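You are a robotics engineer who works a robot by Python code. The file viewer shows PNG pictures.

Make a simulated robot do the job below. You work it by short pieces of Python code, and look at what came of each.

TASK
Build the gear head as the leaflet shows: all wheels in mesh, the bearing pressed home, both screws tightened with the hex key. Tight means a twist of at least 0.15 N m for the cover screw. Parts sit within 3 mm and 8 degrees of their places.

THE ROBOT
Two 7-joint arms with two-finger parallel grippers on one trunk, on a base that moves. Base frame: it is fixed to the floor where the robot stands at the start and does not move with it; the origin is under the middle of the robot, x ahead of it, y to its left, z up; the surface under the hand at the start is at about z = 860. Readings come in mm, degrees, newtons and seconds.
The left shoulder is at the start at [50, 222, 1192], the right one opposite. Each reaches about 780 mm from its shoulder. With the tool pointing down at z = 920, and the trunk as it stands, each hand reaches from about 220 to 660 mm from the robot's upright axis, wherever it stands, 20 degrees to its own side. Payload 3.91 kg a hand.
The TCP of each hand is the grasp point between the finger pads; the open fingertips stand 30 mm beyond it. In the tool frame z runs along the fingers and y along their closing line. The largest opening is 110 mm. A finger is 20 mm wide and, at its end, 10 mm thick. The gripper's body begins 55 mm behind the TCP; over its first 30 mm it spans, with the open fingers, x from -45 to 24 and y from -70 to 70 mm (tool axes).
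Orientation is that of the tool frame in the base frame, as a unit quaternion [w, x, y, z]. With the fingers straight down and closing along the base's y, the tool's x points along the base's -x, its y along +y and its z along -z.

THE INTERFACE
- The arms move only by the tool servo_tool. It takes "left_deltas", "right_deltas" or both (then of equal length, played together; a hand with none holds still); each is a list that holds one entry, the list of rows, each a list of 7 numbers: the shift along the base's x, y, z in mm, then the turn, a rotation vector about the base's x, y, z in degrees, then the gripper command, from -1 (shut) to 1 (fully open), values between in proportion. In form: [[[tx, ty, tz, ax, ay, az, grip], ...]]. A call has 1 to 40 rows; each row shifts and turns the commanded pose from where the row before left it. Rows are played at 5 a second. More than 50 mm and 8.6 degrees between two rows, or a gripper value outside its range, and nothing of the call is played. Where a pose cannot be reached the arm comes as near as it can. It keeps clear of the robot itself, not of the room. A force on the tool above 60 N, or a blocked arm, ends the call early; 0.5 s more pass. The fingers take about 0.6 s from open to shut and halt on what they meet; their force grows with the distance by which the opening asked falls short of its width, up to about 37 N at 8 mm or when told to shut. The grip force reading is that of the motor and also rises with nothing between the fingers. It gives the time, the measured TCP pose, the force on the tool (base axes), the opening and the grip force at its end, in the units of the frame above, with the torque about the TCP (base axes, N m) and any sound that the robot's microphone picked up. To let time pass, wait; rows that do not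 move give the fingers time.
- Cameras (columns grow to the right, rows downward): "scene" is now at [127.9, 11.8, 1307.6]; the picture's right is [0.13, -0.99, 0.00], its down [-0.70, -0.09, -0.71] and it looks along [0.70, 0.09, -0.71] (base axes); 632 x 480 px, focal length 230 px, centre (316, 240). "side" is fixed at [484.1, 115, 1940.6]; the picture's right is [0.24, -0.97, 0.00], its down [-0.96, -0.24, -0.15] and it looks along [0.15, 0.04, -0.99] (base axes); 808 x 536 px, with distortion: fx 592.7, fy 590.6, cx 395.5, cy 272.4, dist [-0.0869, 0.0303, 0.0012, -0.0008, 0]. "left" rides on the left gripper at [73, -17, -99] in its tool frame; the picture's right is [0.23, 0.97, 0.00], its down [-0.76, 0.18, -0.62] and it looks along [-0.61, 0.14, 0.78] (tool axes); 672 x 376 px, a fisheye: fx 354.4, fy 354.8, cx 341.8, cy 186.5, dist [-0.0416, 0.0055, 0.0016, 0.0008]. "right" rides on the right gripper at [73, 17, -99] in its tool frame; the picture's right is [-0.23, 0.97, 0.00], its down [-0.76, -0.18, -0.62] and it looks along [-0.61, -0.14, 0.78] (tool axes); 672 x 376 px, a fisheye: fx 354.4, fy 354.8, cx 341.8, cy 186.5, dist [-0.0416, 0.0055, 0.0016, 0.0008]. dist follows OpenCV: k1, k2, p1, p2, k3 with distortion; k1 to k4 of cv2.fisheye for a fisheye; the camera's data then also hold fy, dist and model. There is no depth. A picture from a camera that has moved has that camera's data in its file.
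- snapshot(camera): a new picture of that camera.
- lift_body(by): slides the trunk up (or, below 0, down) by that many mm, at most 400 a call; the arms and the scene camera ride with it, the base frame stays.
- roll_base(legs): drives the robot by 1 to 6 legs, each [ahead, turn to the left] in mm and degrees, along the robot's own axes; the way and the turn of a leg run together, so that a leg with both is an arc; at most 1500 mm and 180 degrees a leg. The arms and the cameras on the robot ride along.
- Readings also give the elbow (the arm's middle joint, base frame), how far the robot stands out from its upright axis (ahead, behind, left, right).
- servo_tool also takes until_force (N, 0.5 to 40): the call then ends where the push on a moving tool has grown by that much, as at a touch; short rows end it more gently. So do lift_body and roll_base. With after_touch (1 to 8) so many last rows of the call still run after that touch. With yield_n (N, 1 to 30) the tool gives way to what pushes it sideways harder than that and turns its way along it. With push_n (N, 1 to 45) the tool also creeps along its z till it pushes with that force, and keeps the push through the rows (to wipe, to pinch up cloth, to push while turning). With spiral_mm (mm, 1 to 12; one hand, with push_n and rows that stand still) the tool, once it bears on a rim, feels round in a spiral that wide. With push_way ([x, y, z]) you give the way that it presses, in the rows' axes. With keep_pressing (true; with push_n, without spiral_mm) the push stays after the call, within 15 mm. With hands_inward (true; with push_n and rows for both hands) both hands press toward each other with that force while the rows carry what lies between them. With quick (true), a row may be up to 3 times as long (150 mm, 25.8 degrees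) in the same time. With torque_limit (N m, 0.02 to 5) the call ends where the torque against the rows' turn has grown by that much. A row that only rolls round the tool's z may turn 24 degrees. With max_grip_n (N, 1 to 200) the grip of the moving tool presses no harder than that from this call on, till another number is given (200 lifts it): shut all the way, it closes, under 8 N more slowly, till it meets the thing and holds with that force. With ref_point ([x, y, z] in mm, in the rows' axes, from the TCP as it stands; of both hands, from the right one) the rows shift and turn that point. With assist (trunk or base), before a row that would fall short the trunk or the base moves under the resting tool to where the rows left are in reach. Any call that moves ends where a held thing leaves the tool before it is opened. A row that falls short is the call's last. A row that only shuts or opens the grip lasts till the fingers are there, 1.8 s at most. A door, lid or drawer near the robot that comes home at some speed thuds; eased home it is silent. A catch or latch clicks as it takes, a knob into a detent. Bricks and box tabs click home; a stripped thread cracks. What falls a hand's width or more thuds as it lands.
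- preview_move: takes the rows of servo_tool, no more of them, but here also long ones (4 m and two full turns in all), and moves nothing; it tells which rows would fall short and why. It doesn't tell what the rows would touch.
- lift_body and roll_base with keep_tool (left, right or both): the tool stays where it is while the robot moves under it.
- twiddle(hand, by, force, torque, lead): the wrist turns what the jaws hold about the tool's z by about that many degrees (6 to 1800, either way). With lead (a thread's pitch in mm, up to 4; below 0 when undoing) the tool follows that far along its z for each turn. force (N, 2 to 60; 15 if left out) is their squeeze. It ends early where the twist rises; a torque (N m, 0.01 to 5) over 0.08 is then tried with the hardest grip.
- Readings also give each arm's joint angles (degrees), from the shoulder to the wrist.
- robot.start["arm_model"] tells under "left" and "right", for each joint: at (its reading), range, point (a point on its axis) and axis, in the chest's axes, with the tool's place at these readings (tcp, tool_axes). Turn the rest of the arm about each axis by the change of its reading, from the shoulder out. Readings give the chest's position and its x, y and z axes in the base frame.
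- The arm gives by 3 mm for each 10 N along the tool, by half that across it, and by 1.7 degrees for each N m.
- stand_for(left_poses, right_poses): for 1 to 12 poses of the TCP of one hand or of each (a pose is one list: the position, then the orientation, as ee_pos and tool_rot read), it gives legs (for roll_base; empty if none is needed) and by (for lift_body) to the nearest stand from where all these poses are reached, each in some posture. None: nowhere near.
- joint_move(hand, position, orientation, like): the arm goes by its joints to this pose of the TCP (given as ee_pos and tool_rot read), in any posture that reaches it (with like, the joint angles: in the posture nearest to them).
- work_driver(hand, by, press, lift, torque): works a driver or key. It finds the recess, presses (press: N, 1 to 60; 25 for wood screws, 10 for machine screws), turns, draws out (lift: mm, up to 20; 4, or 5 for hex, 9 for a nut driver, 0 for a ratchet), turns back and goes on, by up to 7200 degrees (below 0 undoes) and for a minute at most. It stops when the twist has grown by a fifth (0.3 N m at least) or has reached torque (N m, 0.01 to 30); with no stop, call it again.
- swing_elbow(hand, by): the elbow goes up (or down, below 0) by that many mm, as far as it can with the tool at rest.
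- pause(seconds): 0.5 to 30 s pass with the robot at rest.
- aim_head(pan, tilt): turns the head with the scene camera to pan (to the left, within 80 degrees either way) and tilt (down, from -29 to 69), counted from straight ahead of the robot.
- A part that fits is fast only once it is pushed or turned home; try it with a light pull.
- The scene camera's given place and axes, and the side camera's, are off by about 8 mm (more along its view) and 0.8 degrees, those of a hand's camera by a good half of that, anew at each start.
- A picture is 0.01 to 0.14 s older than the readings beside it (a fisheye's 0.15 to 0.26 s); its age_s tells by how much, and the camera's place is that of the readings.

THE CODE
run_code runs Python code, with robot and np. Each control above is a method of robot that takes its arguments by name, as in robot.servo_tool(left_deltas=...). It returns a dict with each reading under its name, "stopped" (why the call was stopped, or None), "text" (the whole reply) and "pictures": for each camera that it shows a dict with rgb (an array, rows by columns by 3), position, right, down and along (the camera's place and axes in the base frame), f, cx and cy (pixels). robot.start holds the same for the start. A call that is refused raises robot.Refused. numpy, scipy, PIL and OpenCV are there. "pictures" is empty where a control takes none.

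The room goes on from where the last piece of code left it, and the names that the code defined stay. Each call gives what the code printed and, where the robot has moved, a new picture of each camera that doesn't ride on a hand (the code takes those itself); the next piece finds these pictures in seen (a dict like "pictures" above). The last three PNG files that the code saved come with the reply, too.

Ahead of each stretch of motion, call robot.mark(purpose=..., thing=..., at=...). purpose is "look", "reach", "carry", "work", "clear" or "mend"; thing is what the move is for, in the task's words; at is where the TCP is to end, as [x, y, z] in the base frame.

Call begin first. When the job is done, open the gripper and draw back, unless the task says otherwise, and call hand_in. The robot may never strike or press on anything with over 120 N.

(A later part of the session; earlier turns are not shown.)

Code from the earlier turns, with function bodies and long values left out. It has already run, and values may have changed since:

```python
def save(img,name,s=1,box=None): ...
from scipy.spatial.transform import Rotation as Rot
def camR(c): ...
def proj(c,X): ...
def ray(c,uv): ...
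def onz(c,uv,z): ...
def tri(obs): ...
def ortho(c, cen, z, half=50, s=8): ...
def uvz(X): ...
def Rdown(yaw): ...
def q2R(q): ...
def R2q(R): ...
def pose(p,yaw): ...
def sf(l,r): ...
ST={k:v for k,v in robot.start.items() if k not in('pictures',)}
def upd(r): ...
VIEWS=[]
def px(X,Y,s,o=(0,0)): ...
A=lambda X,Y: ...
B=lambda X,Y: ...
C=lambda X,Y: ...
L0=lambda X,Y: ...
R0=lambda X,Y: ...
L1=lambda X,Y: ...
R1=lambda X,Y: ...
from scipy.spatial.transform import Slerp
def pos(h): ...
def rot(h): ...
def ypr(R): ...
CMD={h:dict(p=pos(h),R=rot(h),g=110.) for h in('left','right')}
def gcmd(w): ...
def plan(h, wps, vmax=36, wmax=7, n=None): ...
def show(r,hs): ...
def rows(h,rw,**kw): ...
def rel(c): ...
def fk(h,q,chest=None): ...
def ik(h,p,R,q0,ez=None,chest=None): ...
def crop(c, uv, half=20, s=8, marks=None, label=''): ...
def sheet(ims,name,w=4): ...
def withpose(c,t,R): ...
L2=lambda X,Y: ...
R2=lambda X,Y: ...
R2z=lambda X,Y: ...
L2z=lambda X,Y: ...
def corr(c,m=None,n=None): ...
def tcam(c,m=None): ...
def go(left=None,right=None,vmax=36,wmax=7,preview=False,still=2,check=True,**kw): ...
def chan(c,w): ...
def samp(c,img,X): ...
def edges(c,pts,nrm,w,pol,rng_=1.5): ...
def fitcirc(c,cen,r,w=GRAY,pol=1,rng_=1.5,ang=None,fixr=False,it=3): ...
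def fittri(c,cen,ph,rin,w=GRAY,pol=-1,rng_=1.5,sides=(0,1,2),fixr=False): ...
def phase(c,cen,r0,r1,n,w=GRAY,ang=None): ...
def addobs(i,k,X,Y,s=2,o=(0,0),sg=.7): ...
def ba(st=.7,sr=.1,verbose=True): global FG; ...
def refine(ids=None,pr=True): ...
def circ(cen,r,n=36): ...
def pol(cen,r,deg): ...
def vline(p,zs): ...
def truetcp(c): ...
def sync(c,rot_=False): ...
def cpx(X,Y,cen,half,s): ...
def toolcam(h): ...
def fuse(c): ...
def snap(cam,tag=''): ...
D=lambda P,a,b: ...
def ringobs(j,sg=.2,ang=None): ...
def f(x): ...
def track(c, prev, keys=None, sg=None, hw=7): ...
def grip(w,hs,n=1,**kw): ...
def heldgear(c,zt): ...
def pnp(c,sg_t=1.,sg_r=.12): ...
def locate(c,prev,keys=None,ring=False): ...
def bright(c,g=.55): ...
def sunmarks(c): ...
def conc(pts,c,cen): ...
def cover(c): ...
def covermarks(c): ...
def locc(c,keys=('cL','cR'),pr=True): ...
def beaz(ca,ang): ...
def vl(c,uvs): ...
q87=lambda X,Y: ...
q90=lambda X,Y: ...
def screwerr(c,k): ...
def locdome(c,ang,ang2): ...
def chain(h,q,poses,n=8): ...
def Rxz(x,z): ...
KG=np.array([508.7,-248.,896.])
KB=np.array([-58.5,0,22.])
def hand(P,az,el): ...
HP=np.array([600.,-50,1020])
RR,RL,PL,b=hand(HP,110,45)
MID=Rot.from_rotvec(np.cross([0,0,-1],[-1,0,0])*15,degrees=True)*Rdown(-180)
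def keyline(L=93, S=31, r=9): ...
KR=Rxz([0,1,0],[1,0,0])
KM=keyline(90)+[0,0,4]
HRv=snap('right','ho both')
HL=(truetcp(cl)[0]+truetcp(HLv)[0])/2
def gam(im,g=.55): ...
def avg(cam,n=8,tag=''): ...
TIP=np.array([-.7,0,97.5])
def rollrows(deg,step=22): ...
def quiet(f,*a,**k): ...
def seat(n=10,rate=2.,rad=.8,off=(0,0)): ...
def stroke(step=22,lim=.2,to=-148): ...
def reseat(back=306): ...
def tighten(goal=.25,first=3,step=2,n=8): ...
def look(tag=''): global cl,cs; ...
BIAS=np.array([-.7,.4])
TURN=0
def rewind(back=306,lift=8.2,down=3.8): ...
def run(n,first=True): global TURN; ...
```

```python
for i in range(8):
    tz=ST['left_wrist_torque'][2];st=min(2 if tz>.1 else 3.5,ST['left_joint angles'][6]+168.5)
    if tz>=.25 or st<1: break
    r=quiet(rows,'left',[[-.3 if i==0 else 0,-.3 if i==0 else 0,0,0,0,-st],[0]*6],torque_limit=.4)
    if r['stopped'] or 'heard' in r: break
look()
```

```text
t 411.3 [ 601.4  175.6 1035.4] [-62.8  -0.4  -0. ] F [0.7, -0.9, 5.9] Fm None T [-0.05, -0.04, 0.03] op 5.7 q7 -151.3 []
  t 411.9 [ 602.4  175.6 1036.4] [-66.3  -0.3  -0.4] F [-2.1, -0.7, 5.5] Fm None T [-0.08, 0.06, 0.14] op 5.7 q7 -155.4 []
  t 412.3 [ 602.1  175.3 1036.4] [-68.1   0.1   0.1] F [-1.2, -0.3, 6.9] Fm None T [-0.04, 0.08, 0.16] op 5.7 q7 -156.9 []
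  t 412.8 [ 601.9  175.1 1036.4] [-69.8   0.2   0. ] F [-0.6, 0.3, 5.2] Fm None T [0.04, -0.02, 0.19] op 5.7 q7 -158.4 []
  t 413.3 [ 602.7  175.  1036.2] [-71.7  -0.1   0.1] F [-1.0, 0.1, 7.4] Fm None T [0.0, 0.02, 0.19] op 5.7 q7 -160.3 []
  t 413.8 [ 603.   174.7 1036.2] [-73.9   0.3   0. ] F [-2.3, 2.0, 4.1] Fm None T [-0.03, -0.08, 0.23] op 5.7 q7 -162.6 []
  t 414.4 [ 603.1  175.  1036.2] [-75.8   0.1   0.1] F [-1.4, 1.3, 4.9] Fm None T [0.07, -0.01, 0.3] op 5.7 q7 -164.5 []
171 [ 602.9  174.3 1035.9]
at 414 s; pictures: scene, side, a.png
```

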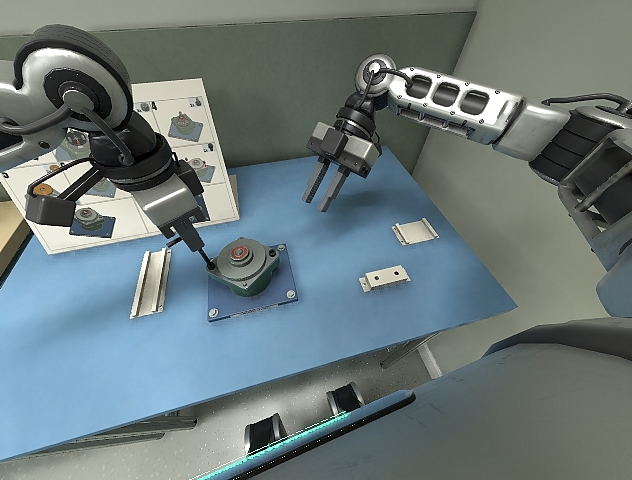

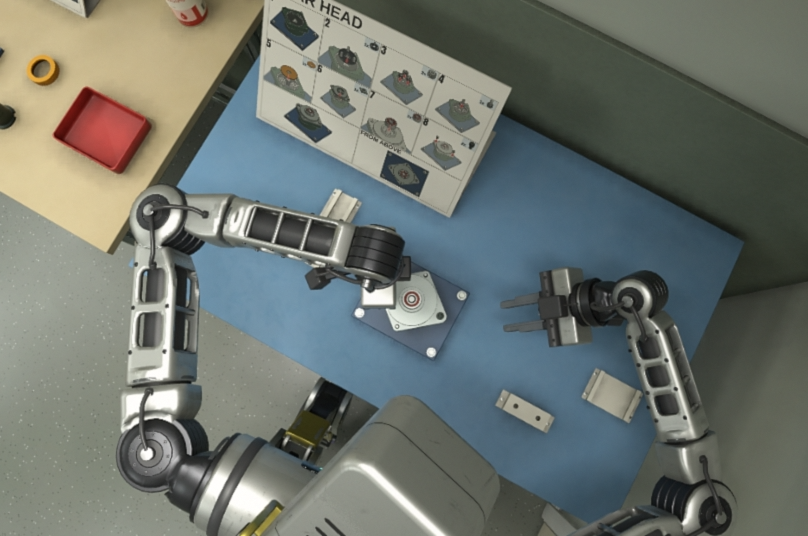

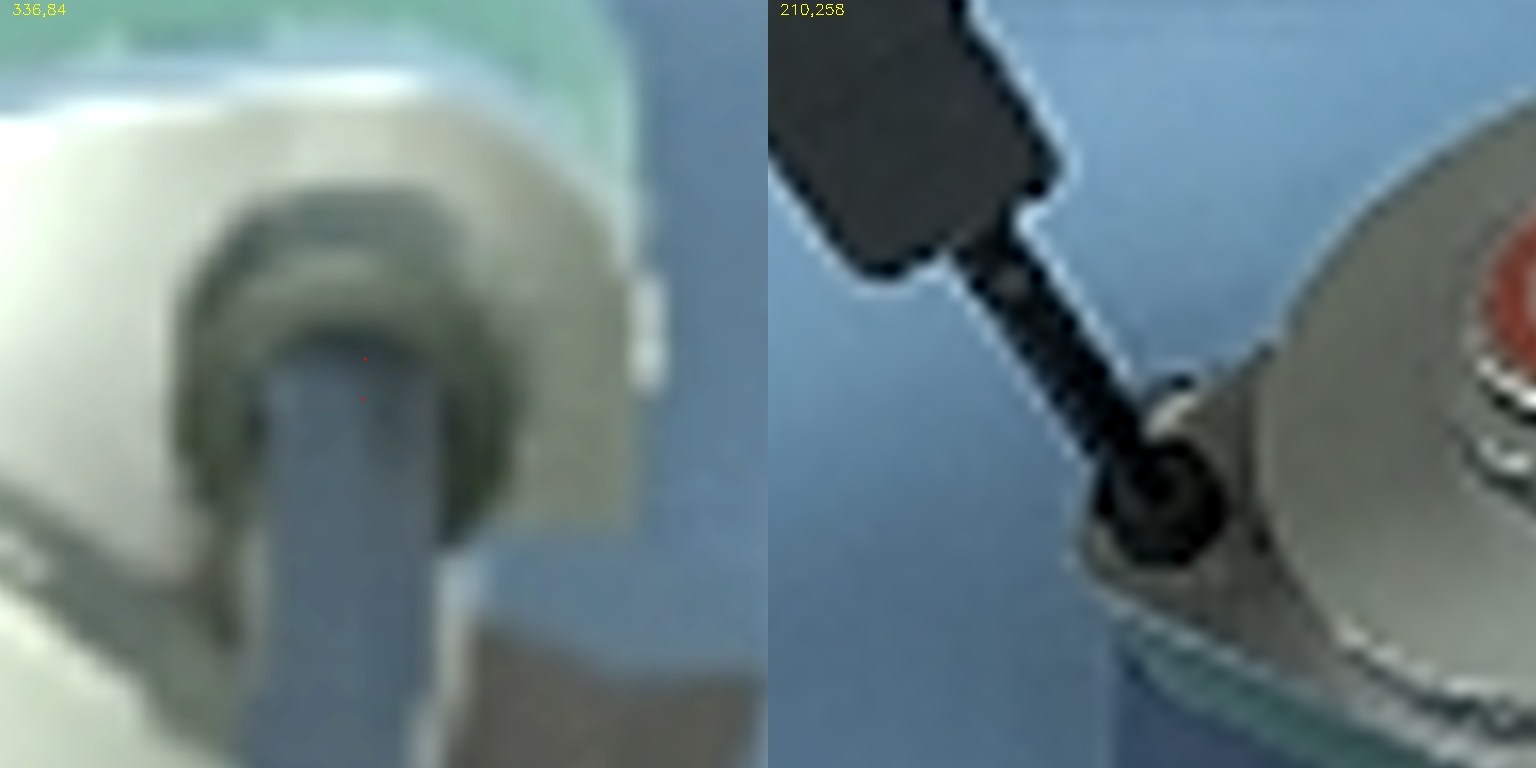

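```python
print(pos('right'),ypr(rot('right')),HRv['p'])
robot.mark(purpose='carry',thing='hex key',at=[float(x) for x in HL])
quiet(rows,'left',[[-.4,.3,1,0,0,4.5],[0,0,4,0,0,0],[0,0,7,0,0,0]])
CMD['left']['p']=pos('left');CMD['left']['R']=rot('left')
sl=Slerp([0,1],Rot.concatenate([CMD['left']['R'],RL]));s2=Slerp([0,1],Rot.concatenate([RL,Rdown(20)]))
go(left=[([598,163,1072],sl(.25),0),([580,105,1078],Rot.from_euler('z',-22,degrees=True)*s2(.65),0),(HL+[-11,32,10],s2(.22),0),(HL,RL,0)],vmax=14,wmax=7.5)
cl=snap('left','back');cr=snap('right','back');print(cl['id'],truetcp(cl)[0],HL)
KRM=KB+KR.apply(keyline())
sheet([crop(bright(cl),(340,115),75,6,proj(tcam(cl),KM)),crop(bright(cr),(340,110),75,6,proj(tcam(cr),KRM))],'a.png',2)
```

```text
[ 602.   -49.2 1019.9] [109.6 -44.9   0.6] [ 601.5  -49.4 1019.8]
  t 415.4 [ 602.1  175.4 1045. ] [-72.   -0.1  -0.3] F [-0.9, 0.1, 0.8] Fm None T [-0.01, 0.01, 0.0] op 5.7 q7 -160.6 []
left p [ 582.3    3.1 1047.3] cmd [ 581.4    2.7 1048.1] ypr [ 20.    0.1 -44.7] F [0.6, 0.6, -0.8] T [0.0, 0.01, 0.0] open 5.7 gf 36.7 
   q [74.6, 20.2, -77.1, 118.4, -125.7, 66.6, -51.9] elb [593.2, 402.8, 1116.7]
stopped: None | clock: 419.9 | left_mean force: [0.64, 0.17, -0.37] | right_mean force: [0.15, -0.21, -0.2] | left joints allow a turn about the tool's z of: [210.0, -230.0] | chest position: [216.2, 159.5, 1191.6]
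173 [ 581.8    3.6 1048.1] [ 581.4    2.7 1048.1]
at 420 s; pictures: scene, side, a.png
```

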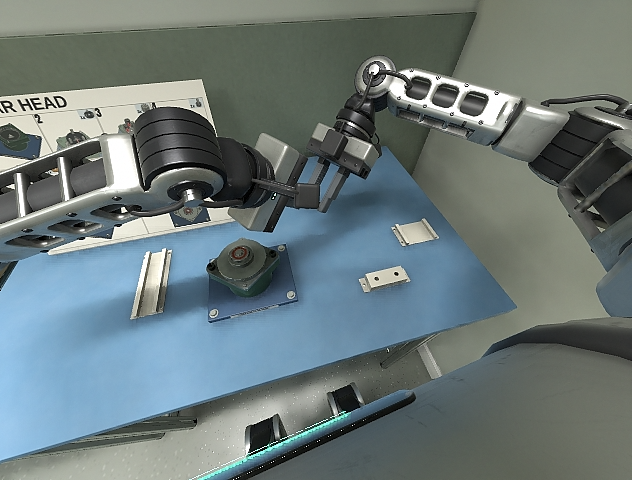

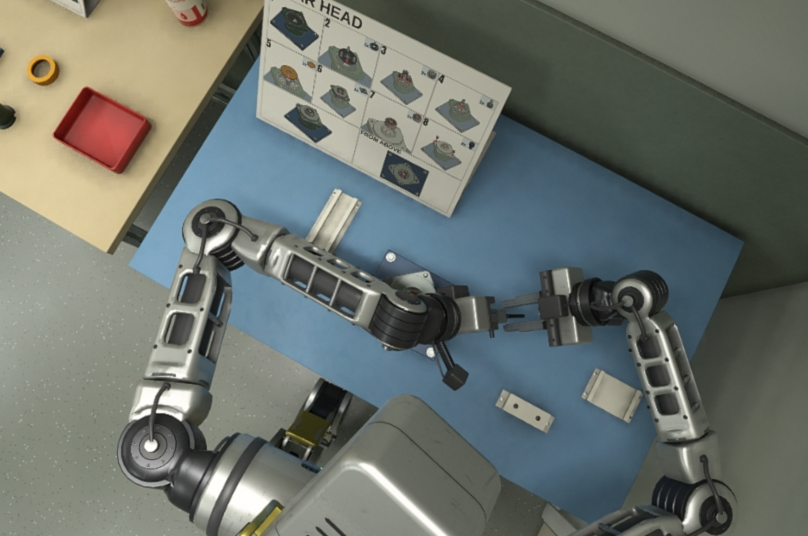

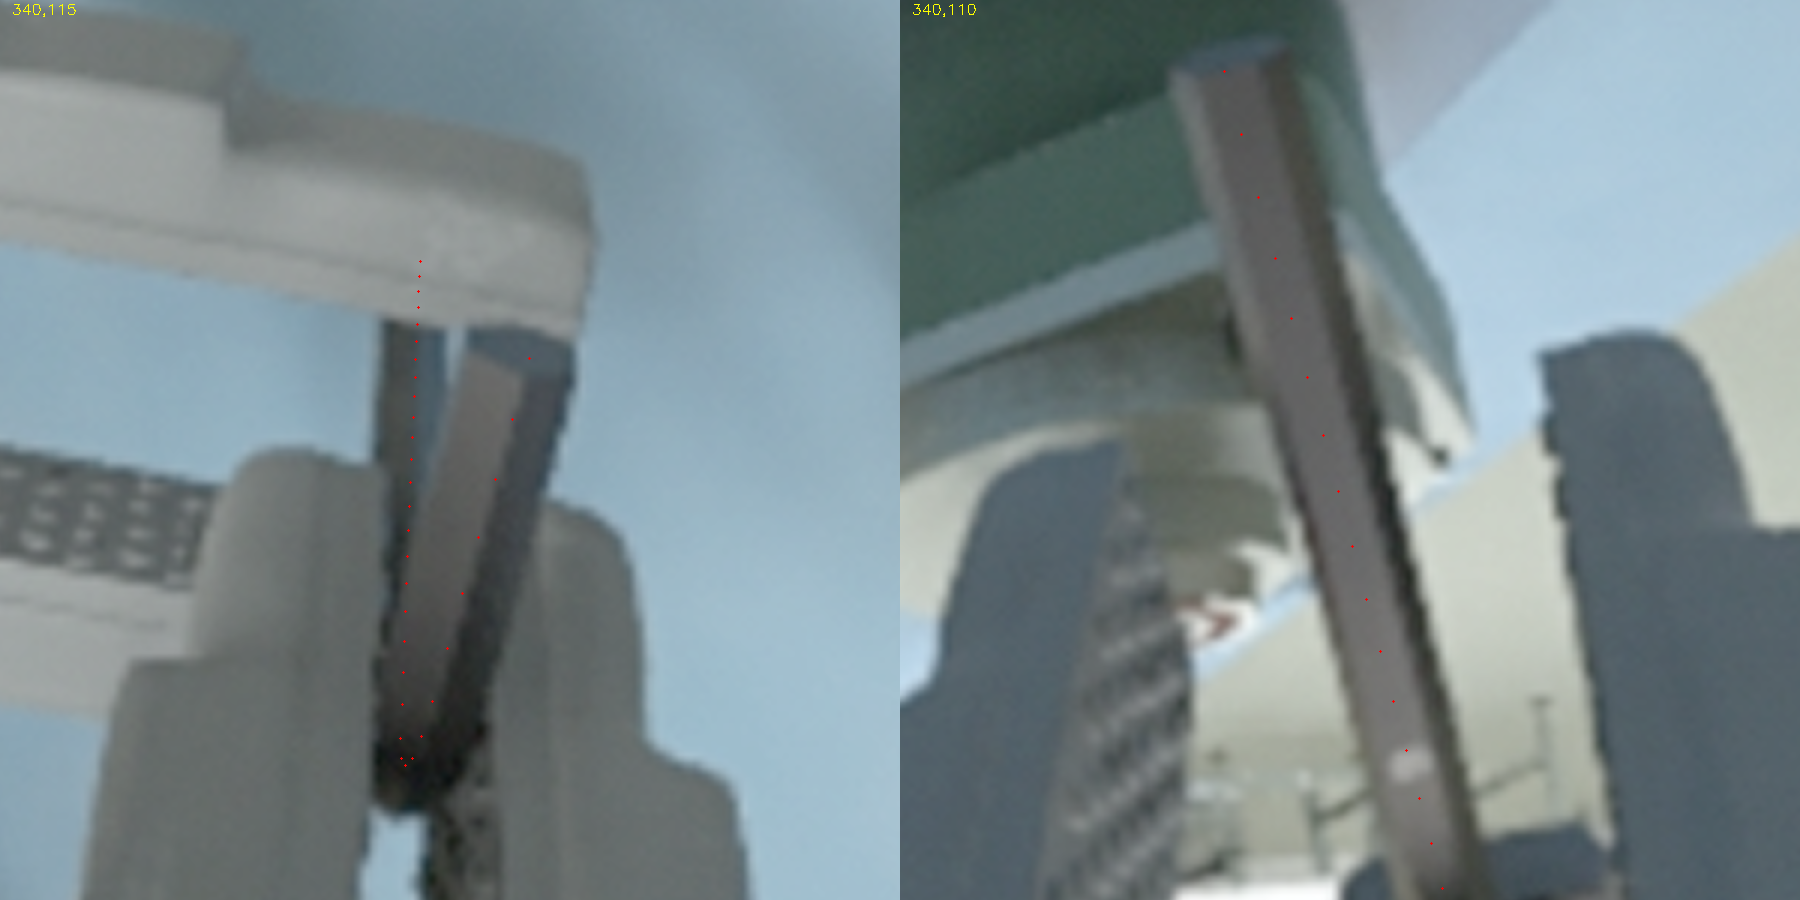

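```python
robot.mark(purpose='reach',thing='hex key',at=[float(x) for x in HP])
grip(0,['right'],n=2,max_grip_n=22);assert 3<ST['right_opening']<8
robot.mark(purpose='clear',thing='hex key',at=[float(x) for x in HL+45*b])
rows('left',[[0,0,0,0,0,0,24],[*(8*b),0,0,0,24],[*(15*b),0,0,0,28],[*(22*b),0,0,0,34]])
CMD['right']['p']=(pos('right')+truetcp(cr)[0])/2;CMD['right']['R']=rot('right')
robot.mark(purpose='carry',thing='hex key',at=[float(x) for x in KG])
go(left=[([552,130,1115],Slerp([0,1],Rot.concatenate([RL,Rdown(0)]))(.4),70),([545,290,1090],0,110)],
   right=[((KG+HP)/2+[0,0,45],MID,0),(KG+[5,12,55],-115,0),(KG+[0,0,16],-104.6,0)],vmax=24)
cr=snap('right','over rack');cl=snap('left','final');print(cr['id'],truetcp(cr)[0])
sheet([crop(bright(cr),(360,130),110,4),crop(bright(VIEWS[112]),(360,130),110,4)],'a.png',2);save(bright(cl)['rgb'],'b.png',2)
```

```text
right p [ 602.2  -49.5 1019.5] cmd [ 600.  -50. 1020.] ypr [109.5 -45.    0.7] F [-1.8, 0.0, -0.5] T [0.0, 0.02, 0.04] open 5.9 gf 21.8 
   q [74.0, 48.0, -74.2, 91.6, -56.4, 85.1, 101.3] elb [394.0, -309.3, 1137.4]
stopped: None | clock: 421.3 | left_mean force: [0.46, 0.54, -0.16] | right_mean force: [-0.36, -0.19, -0.04] | right joints allow a turn about the tool's z of: [80.0, -280.0] | chest position: [216.2, 159.5, 1191.6]
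left p [ 571.    32.3 1077.9] cmd [ 570.6   32.6 1079.9] ypr [ 20.    0.1 -44.6] F [0.7, -0.4, 0.2] T [0.02, -0.02, 0.01] open 34.3 gf 0.1 
   q [77.4, 25.2, -73.3, 125.0, -120.3, 69.9, -50.9] elb [591.6, 431.4, 1136.3]
stopped: None | clock: 422.8 | left joints allow a turn about the tool's z of: [210.0, -270.0] | chest position: [216.2, 159.4, 1191.5]
left p [ 545.7  289.6 1087.8] cmd [ 545.  290. 1090.] ypr [ 0.6 -0.1  0.1] F [-0.2, 0.2, 0.0] T [-0.01, -0.02, -0.02] open 107.5 gf 0.0 
   q [90.5, 55.1, -69.6, 133.6, -75.2, 104.8, -88.9] elb [528.5, 565.8, 1198.4]
right p [ 507.5 -246.6  913.7] cmd [ 508.7 -248.   912. ] ypr [-104.9   -0.2    0. ] F [-0.4, -0.4, -0.3] T [-0.01, -0.03, 0.0] open 5.9 gf 22.4 
   q [68.2, 78.1, -83.6, 115.9, -100.8, 78.7, -46.6] elb [249.4, -367.1, 1164.1]
stopped: None | clock: 428.3 | left_mean force: [-0.64, 0.25, -0.07] | right_mean force: [0.25, 0.18, 0.19] | left joints allow a turn about the tool's z of: [80.0, -260.0] | right joints allow a turn about the tool's z of: [220.0, -120.0] | chest position: [216.2, 159.4, 1192.0]
175 [ 507.2 -245.9  913.1]
at 428 s; pictures: scene, side, a.png, b.png
```

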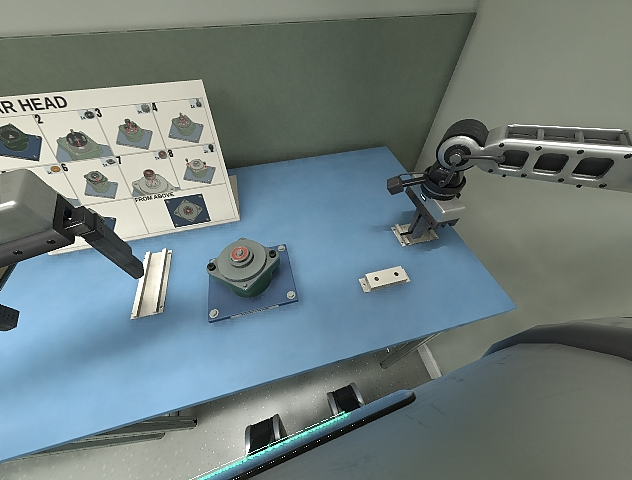

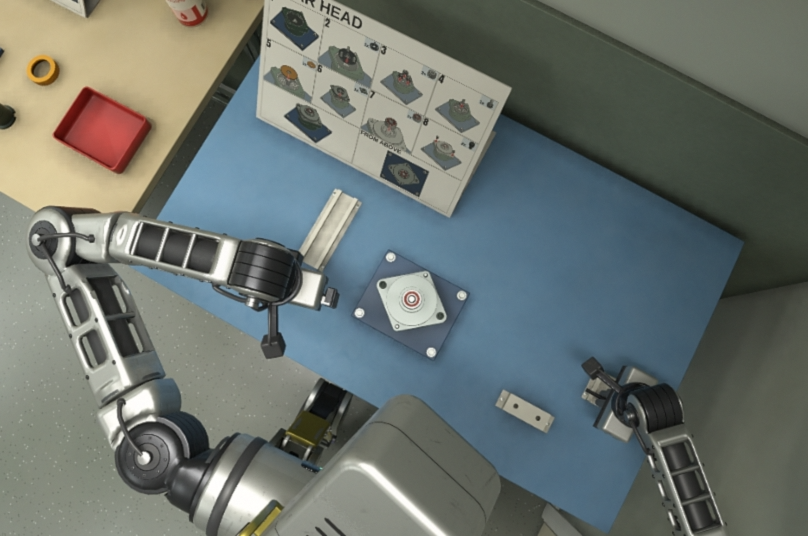

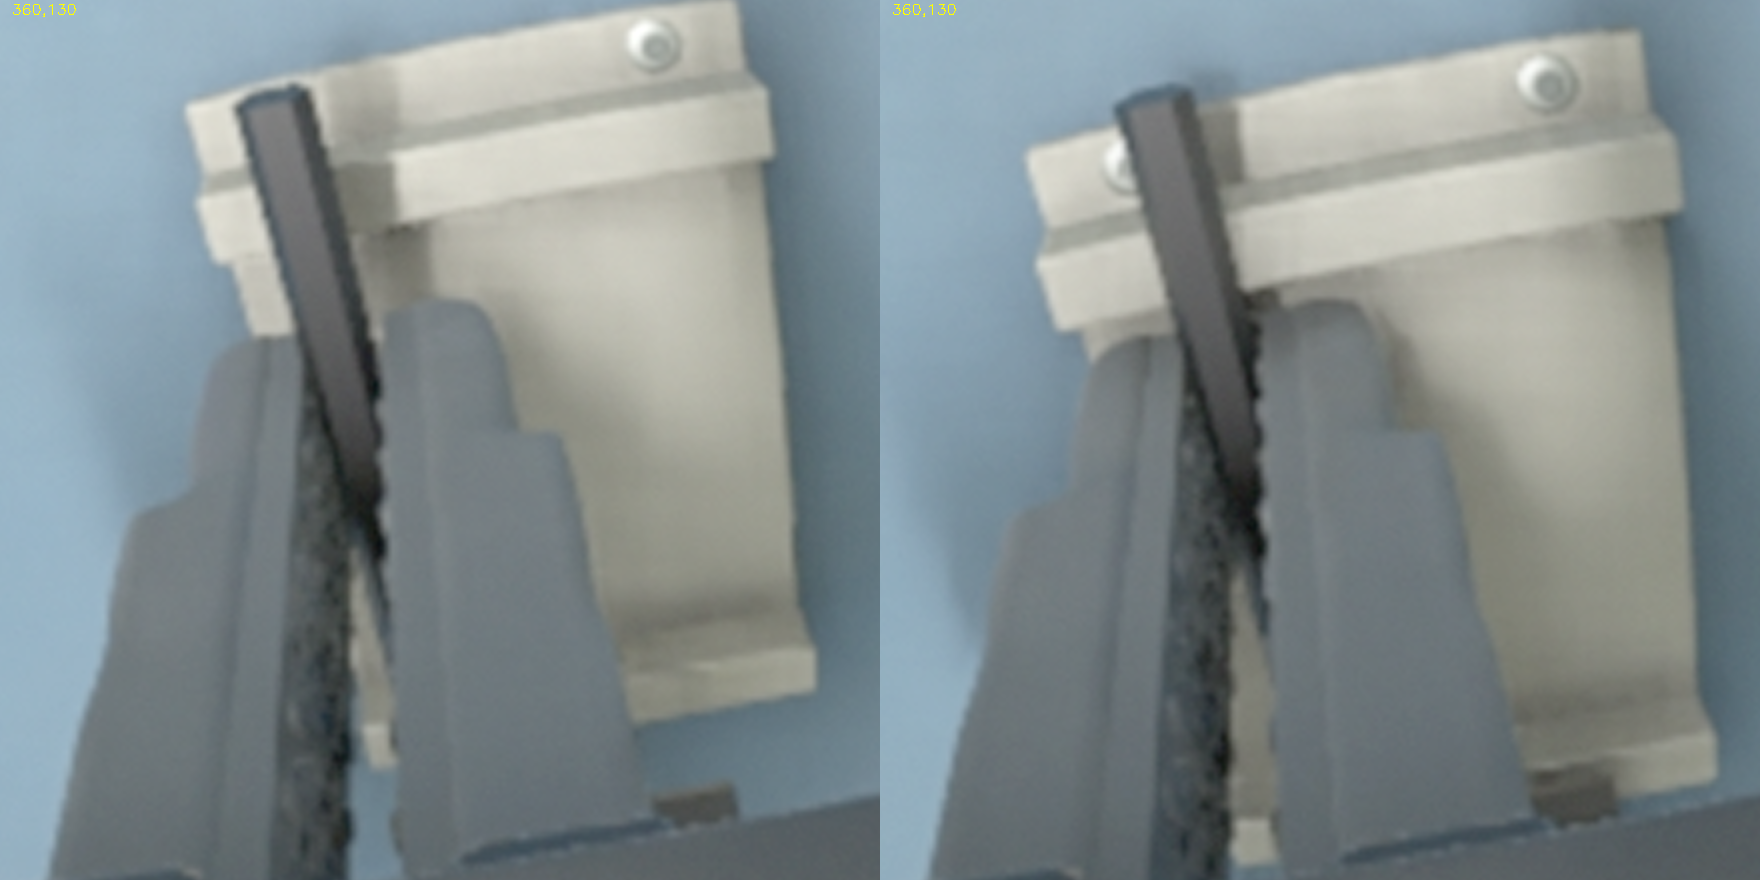

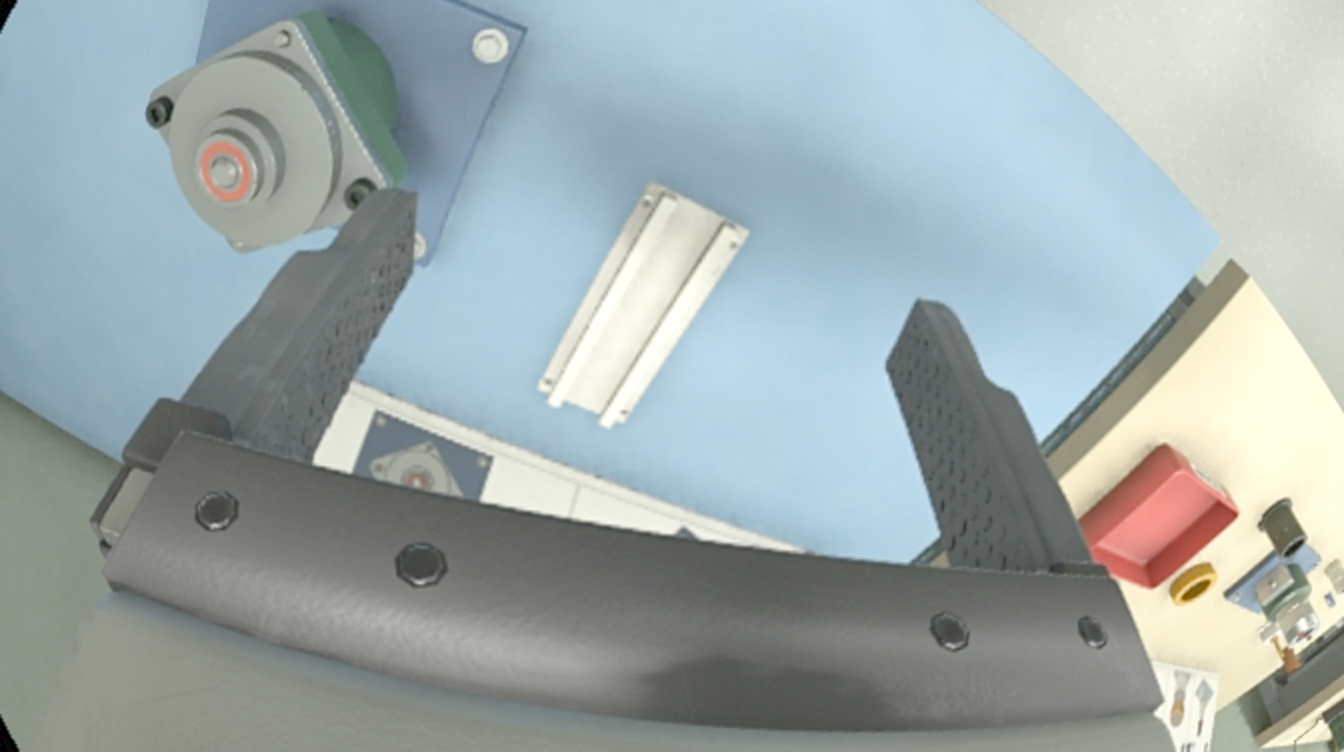

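```python
sync(cr,True)
go(right=[(KG+[0,0,8],-104.6,0),(KG+[0,0,-2.5],-104.6,0)],vmax=4,until_force=3)
cr=snap('right','on rack');print(truetcp(cr)[0]);sheet([crop(bright(cr),(360,130),110,4),crop(bright(VIEWS[112]),(360,130),110,4)],'a.png',2)
```

```text
sync right true [ 507.2 -245.9  913.1] [-104.8   -0.2   -0. ] cmd was [ 508.7 -248.   912. ] [-104.6    0.     0. ]
right p [ 510.2 -250.1  895. ] cmd [ 510.2 -250.1  895. ] ypr [-104.4   -0.2   -0.1] F [0.5, 0.6, 0.3] T [0.04, -0.02, 0.01] open 5.9 gf 22.3 
   q [66.2, 76.9, -84.5, 113.7, -102.3, 76.3, -47.7] elb [255.1, -363.3, 1159.2]
stopped: stopped in row 8 (right hand): the force on the tool changed by as much as was asked; the commanded pose now lies on the row's line, as far along as the tool got | clock: 430.4 | right joints allow a turn about the tool's z of: [220.0, -120.0] | chest position: [216.1, 159.5, 1192.0] | stopped in row 8 (right hand): the force on the tool changed by as much as was asked; the commanded pose now lies on the row's line, as far along as the tool got
[ 509.9 -248.6  895.4]
at 430 s; pictures: scene, side, a.png
```

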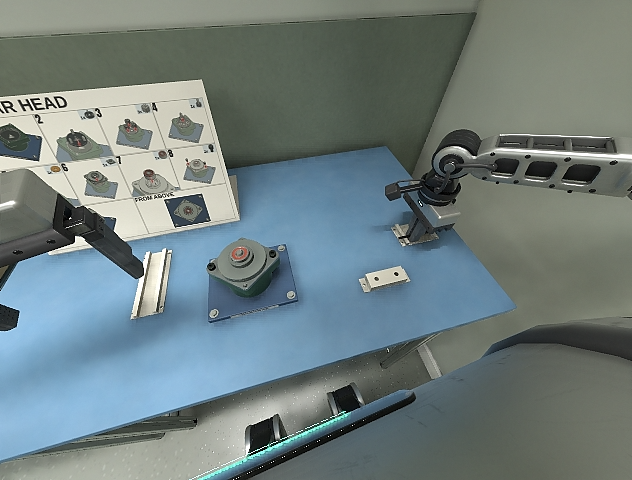

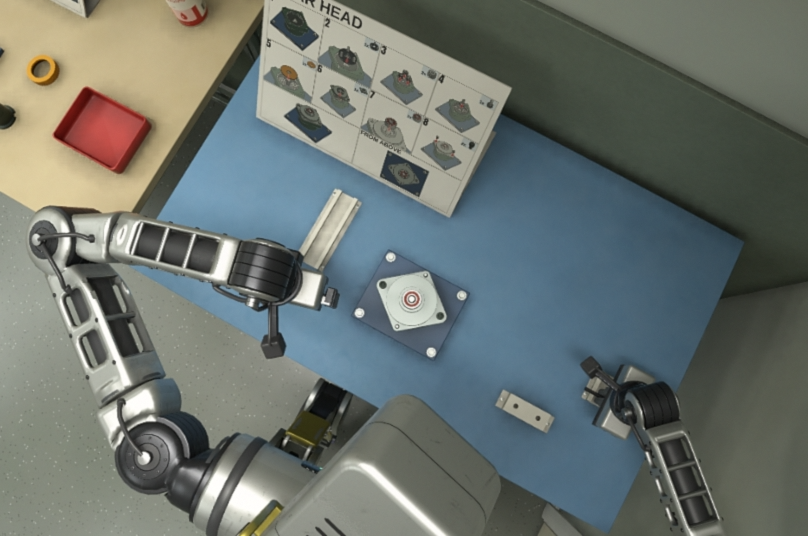

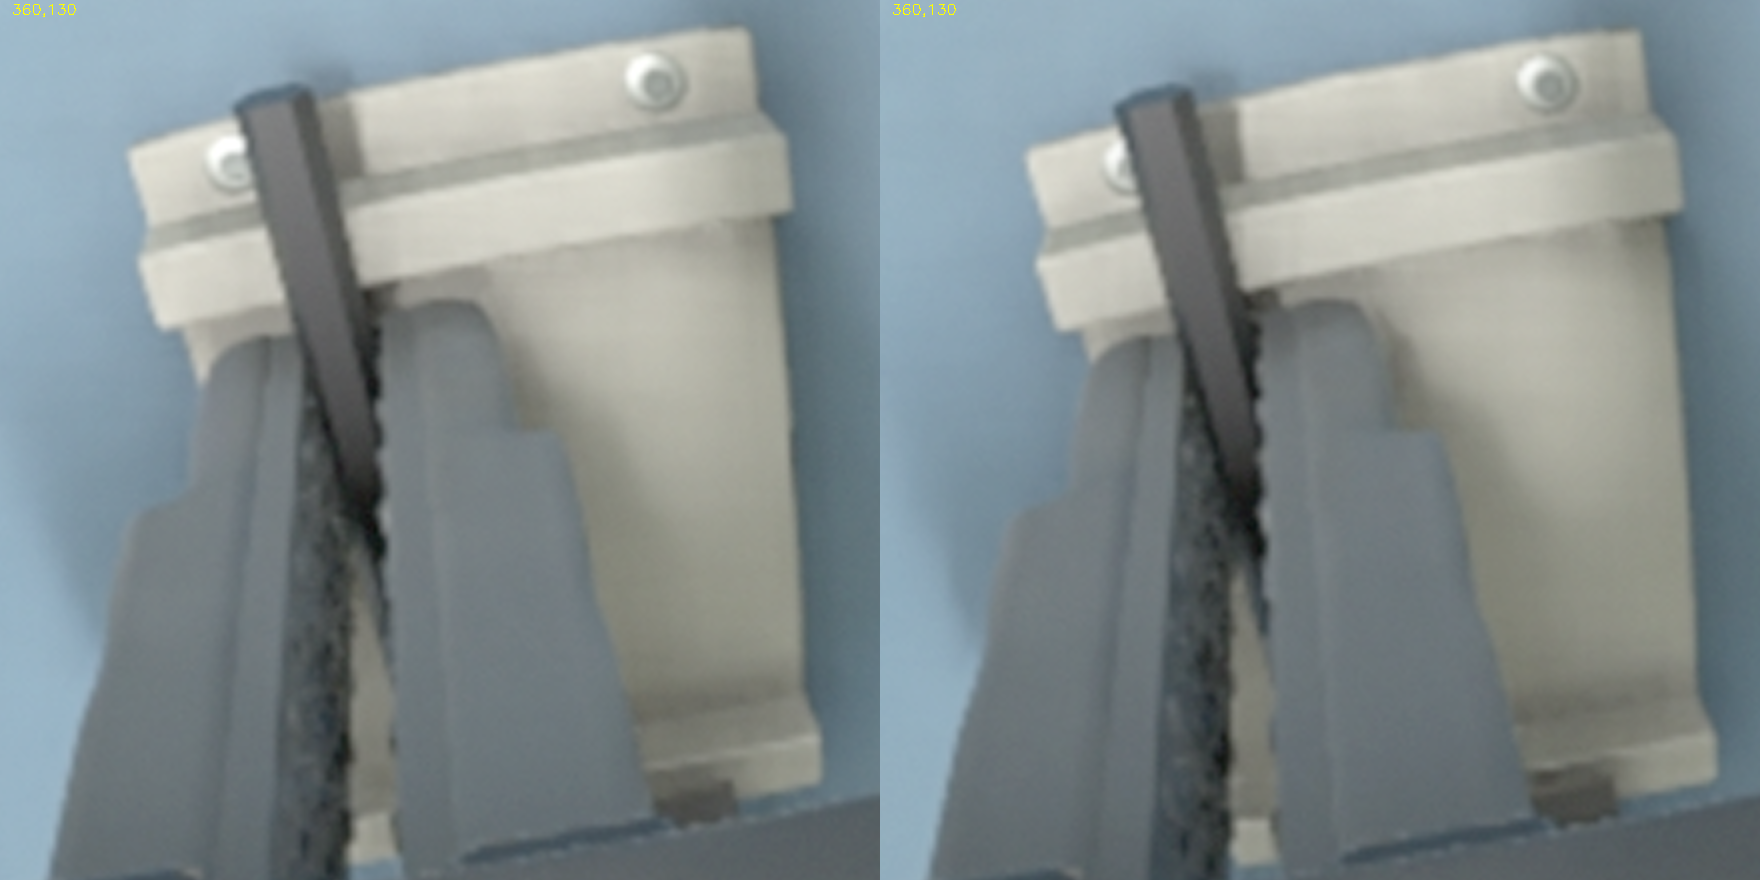

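```python
robot.mark(purpose='clear',thing='hex key',at=[520,-160,1050])
rows('right',[[0,0,0,0,0,0,22]],max_grip_n=200)
go(right=[(CMD['right']['p']+[0,0,35],None,30),([520,-160,1050],-104.6,110)],vmax=28)
cr=avg('right',4,'final');cl=avg('left',4,'final');cd=snap('side');cs=snap('scene')
H3=[589,120.75,935]
sheet([crop(bright(cl),proj(corr(cl),H3)[0],80,4),crop(cd,proj(corr(cd),H3)[0],64,5),crop(cs,proj(corr(cs),H3)[0],64,5),crop(cd,(612,395),40,8)],'a.png',2);save(bright(cr)['rgb'],'b.png',2)
```

```text
right p [ 510.3 -250.1  895. ] cmd [ 510.2 -250.1  895. ] ypr [-104.4   -0.2   -0.1] F [0.1, -0.3, 0.9] T [0.01, 0.0, -0.01] open 22.3 gf 0.0 
   q [66.2, 76.9, -84.5, 113.7, -102.3, 76.3, -47.7] elb [255.1, -363.3, 1159.2]
stopped: None | clock: 431.1 | left_mean force: [0.45, -0.09, 0.04] | right_mean force: [0.17, -0.23, 0.04] | right joints allow a turn about the tool's z of: [220.0, -120.0] | chest position: [216.2, 159.5, 1192.0]
right p [ 522.  -160.7 1051.6] cmd [ 520. -160. 1050.] ypr [-104.4   -0.1    0.1] F [0.7, -0.5, 0.2] T [-0.02, 0.01, -0.02] open 110.0 gf 0.0 
   q [83.1, 66.4, -72.0, 123.6, -85.9, 101.3, -28.5] elb [315.2, -354.5, 1180.1]
stopped: None | clock: 433.4 | left_mean force: [-0.16, -0.31, -0.46] | right_mean force: [-0.2, 0.21, -0.34] | right joints allow a turn about the tool's z of: [200.0, -140.0] | chest position: [217.5, 158.7, 1194.4]
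at 433 s; pictures: scene, side, a.png, b.png
```

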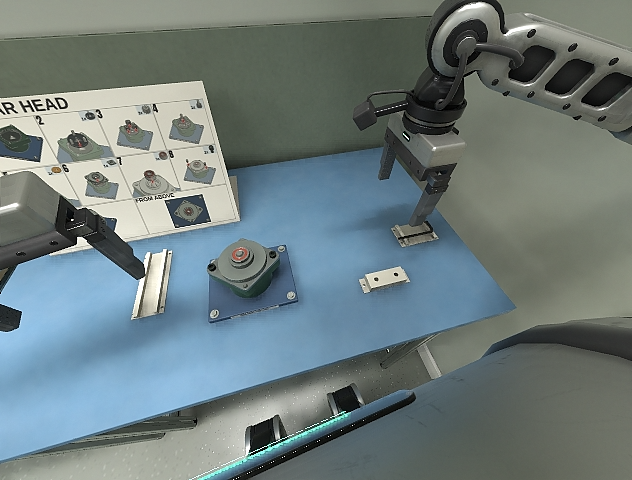

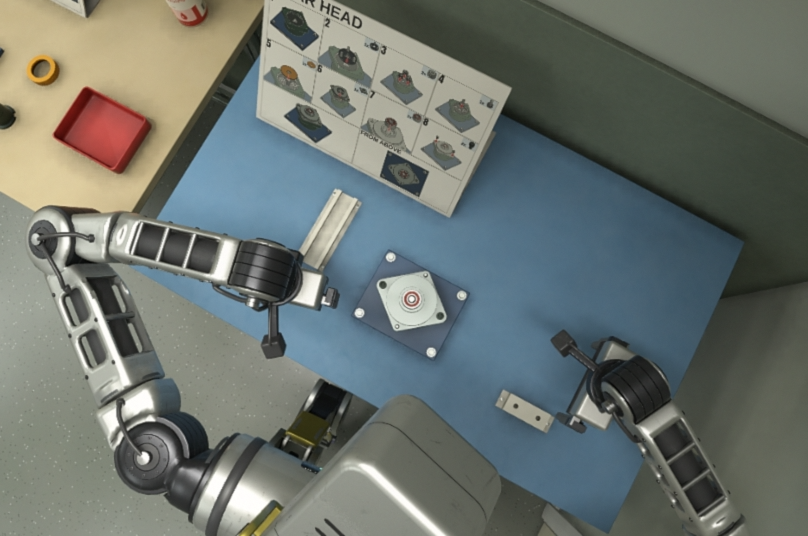

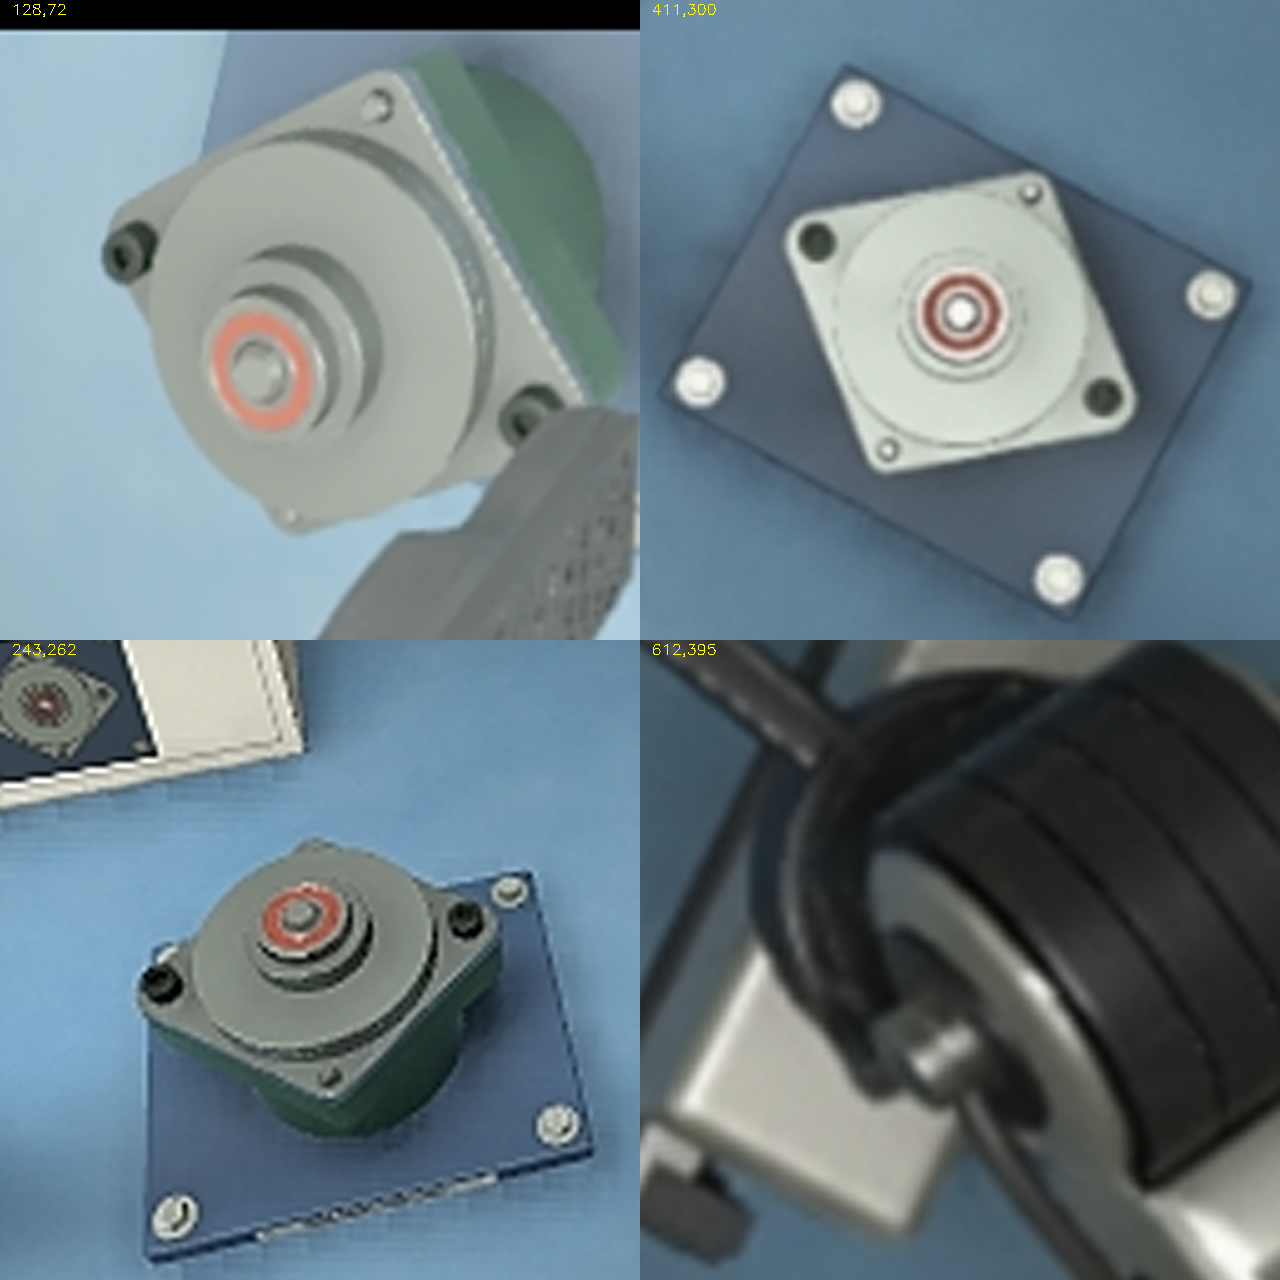

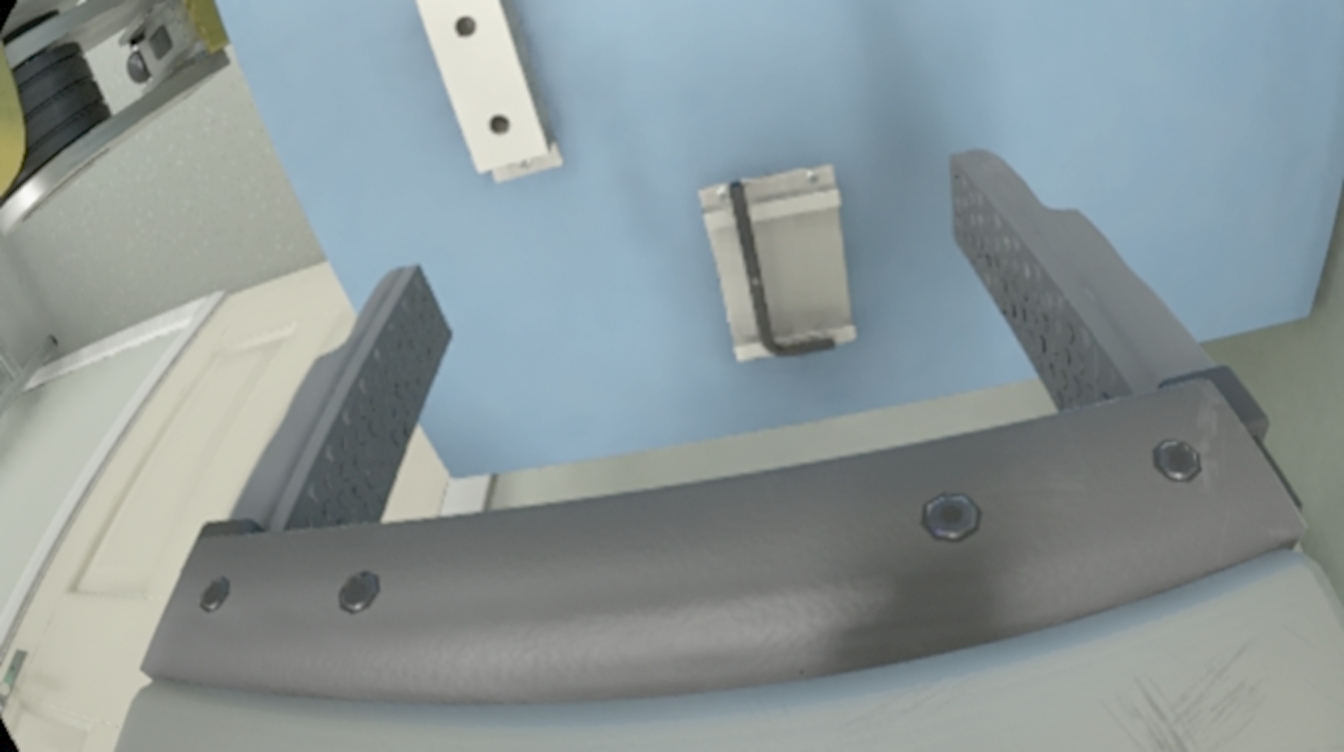

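```python
def leafpt(uvs,uvd): return tri([(corr(cs),uvs),(corr(cd),uvd)])[0]
P8=leafpt(np.array([197.,168]),np.array([443.,145]));print(P8)
Pf=tri([(corr(VIEWS[131]) if VIEWS[131]['cam']=='scene' else corr(cs),np.array([88.,215])),(corr(cd),np.array([309.,114]))])[0];print(Pf)
ims=[]
for Pt in (P8,Pf):
    cand=[]
    for v in VIEWS:
        if v['cam'] not in('left','right'): continue
        cc=corr(v);d=Pt-cc['position']
        if d@cc['along']<=0: continue
        uv=proj(cc,Pt)[0]
        if 15<uv[0]<657 and 10<uv[1]<215: cand.append((np.linalg.norm(d),v['id'],uv))
    cand.sort(key=lambda a:a[0]);print([(round(a[0]),a[1]) for a in cand[:12]])
    for a in cand[:4]: ims.append(crop(VIEWS[a[1]],a[2],60,4,label=str(a[1])))
while len(ims)%4: ims.append(ims[0]*0)
sheet(ims,'a.png',4)
```

```text
[855.3 131.7 976.4]
[873.2 379.8 928. ]
[(374, 124), (374, 126), (374, 134), (374, 136), (375, 129), (375, 154), (375, 144), (375, 140), (375, 138), (375, 152), (375, 146), (375, 156)]
[(535, 3), (602, 124), (602, 126), (603, 134), (603, 136), (603, 129), (603, 154), (603, 144), (603, 138), (603, 140), (603, 152), (603, 146)]
at 433 s; pictures: a.png
```

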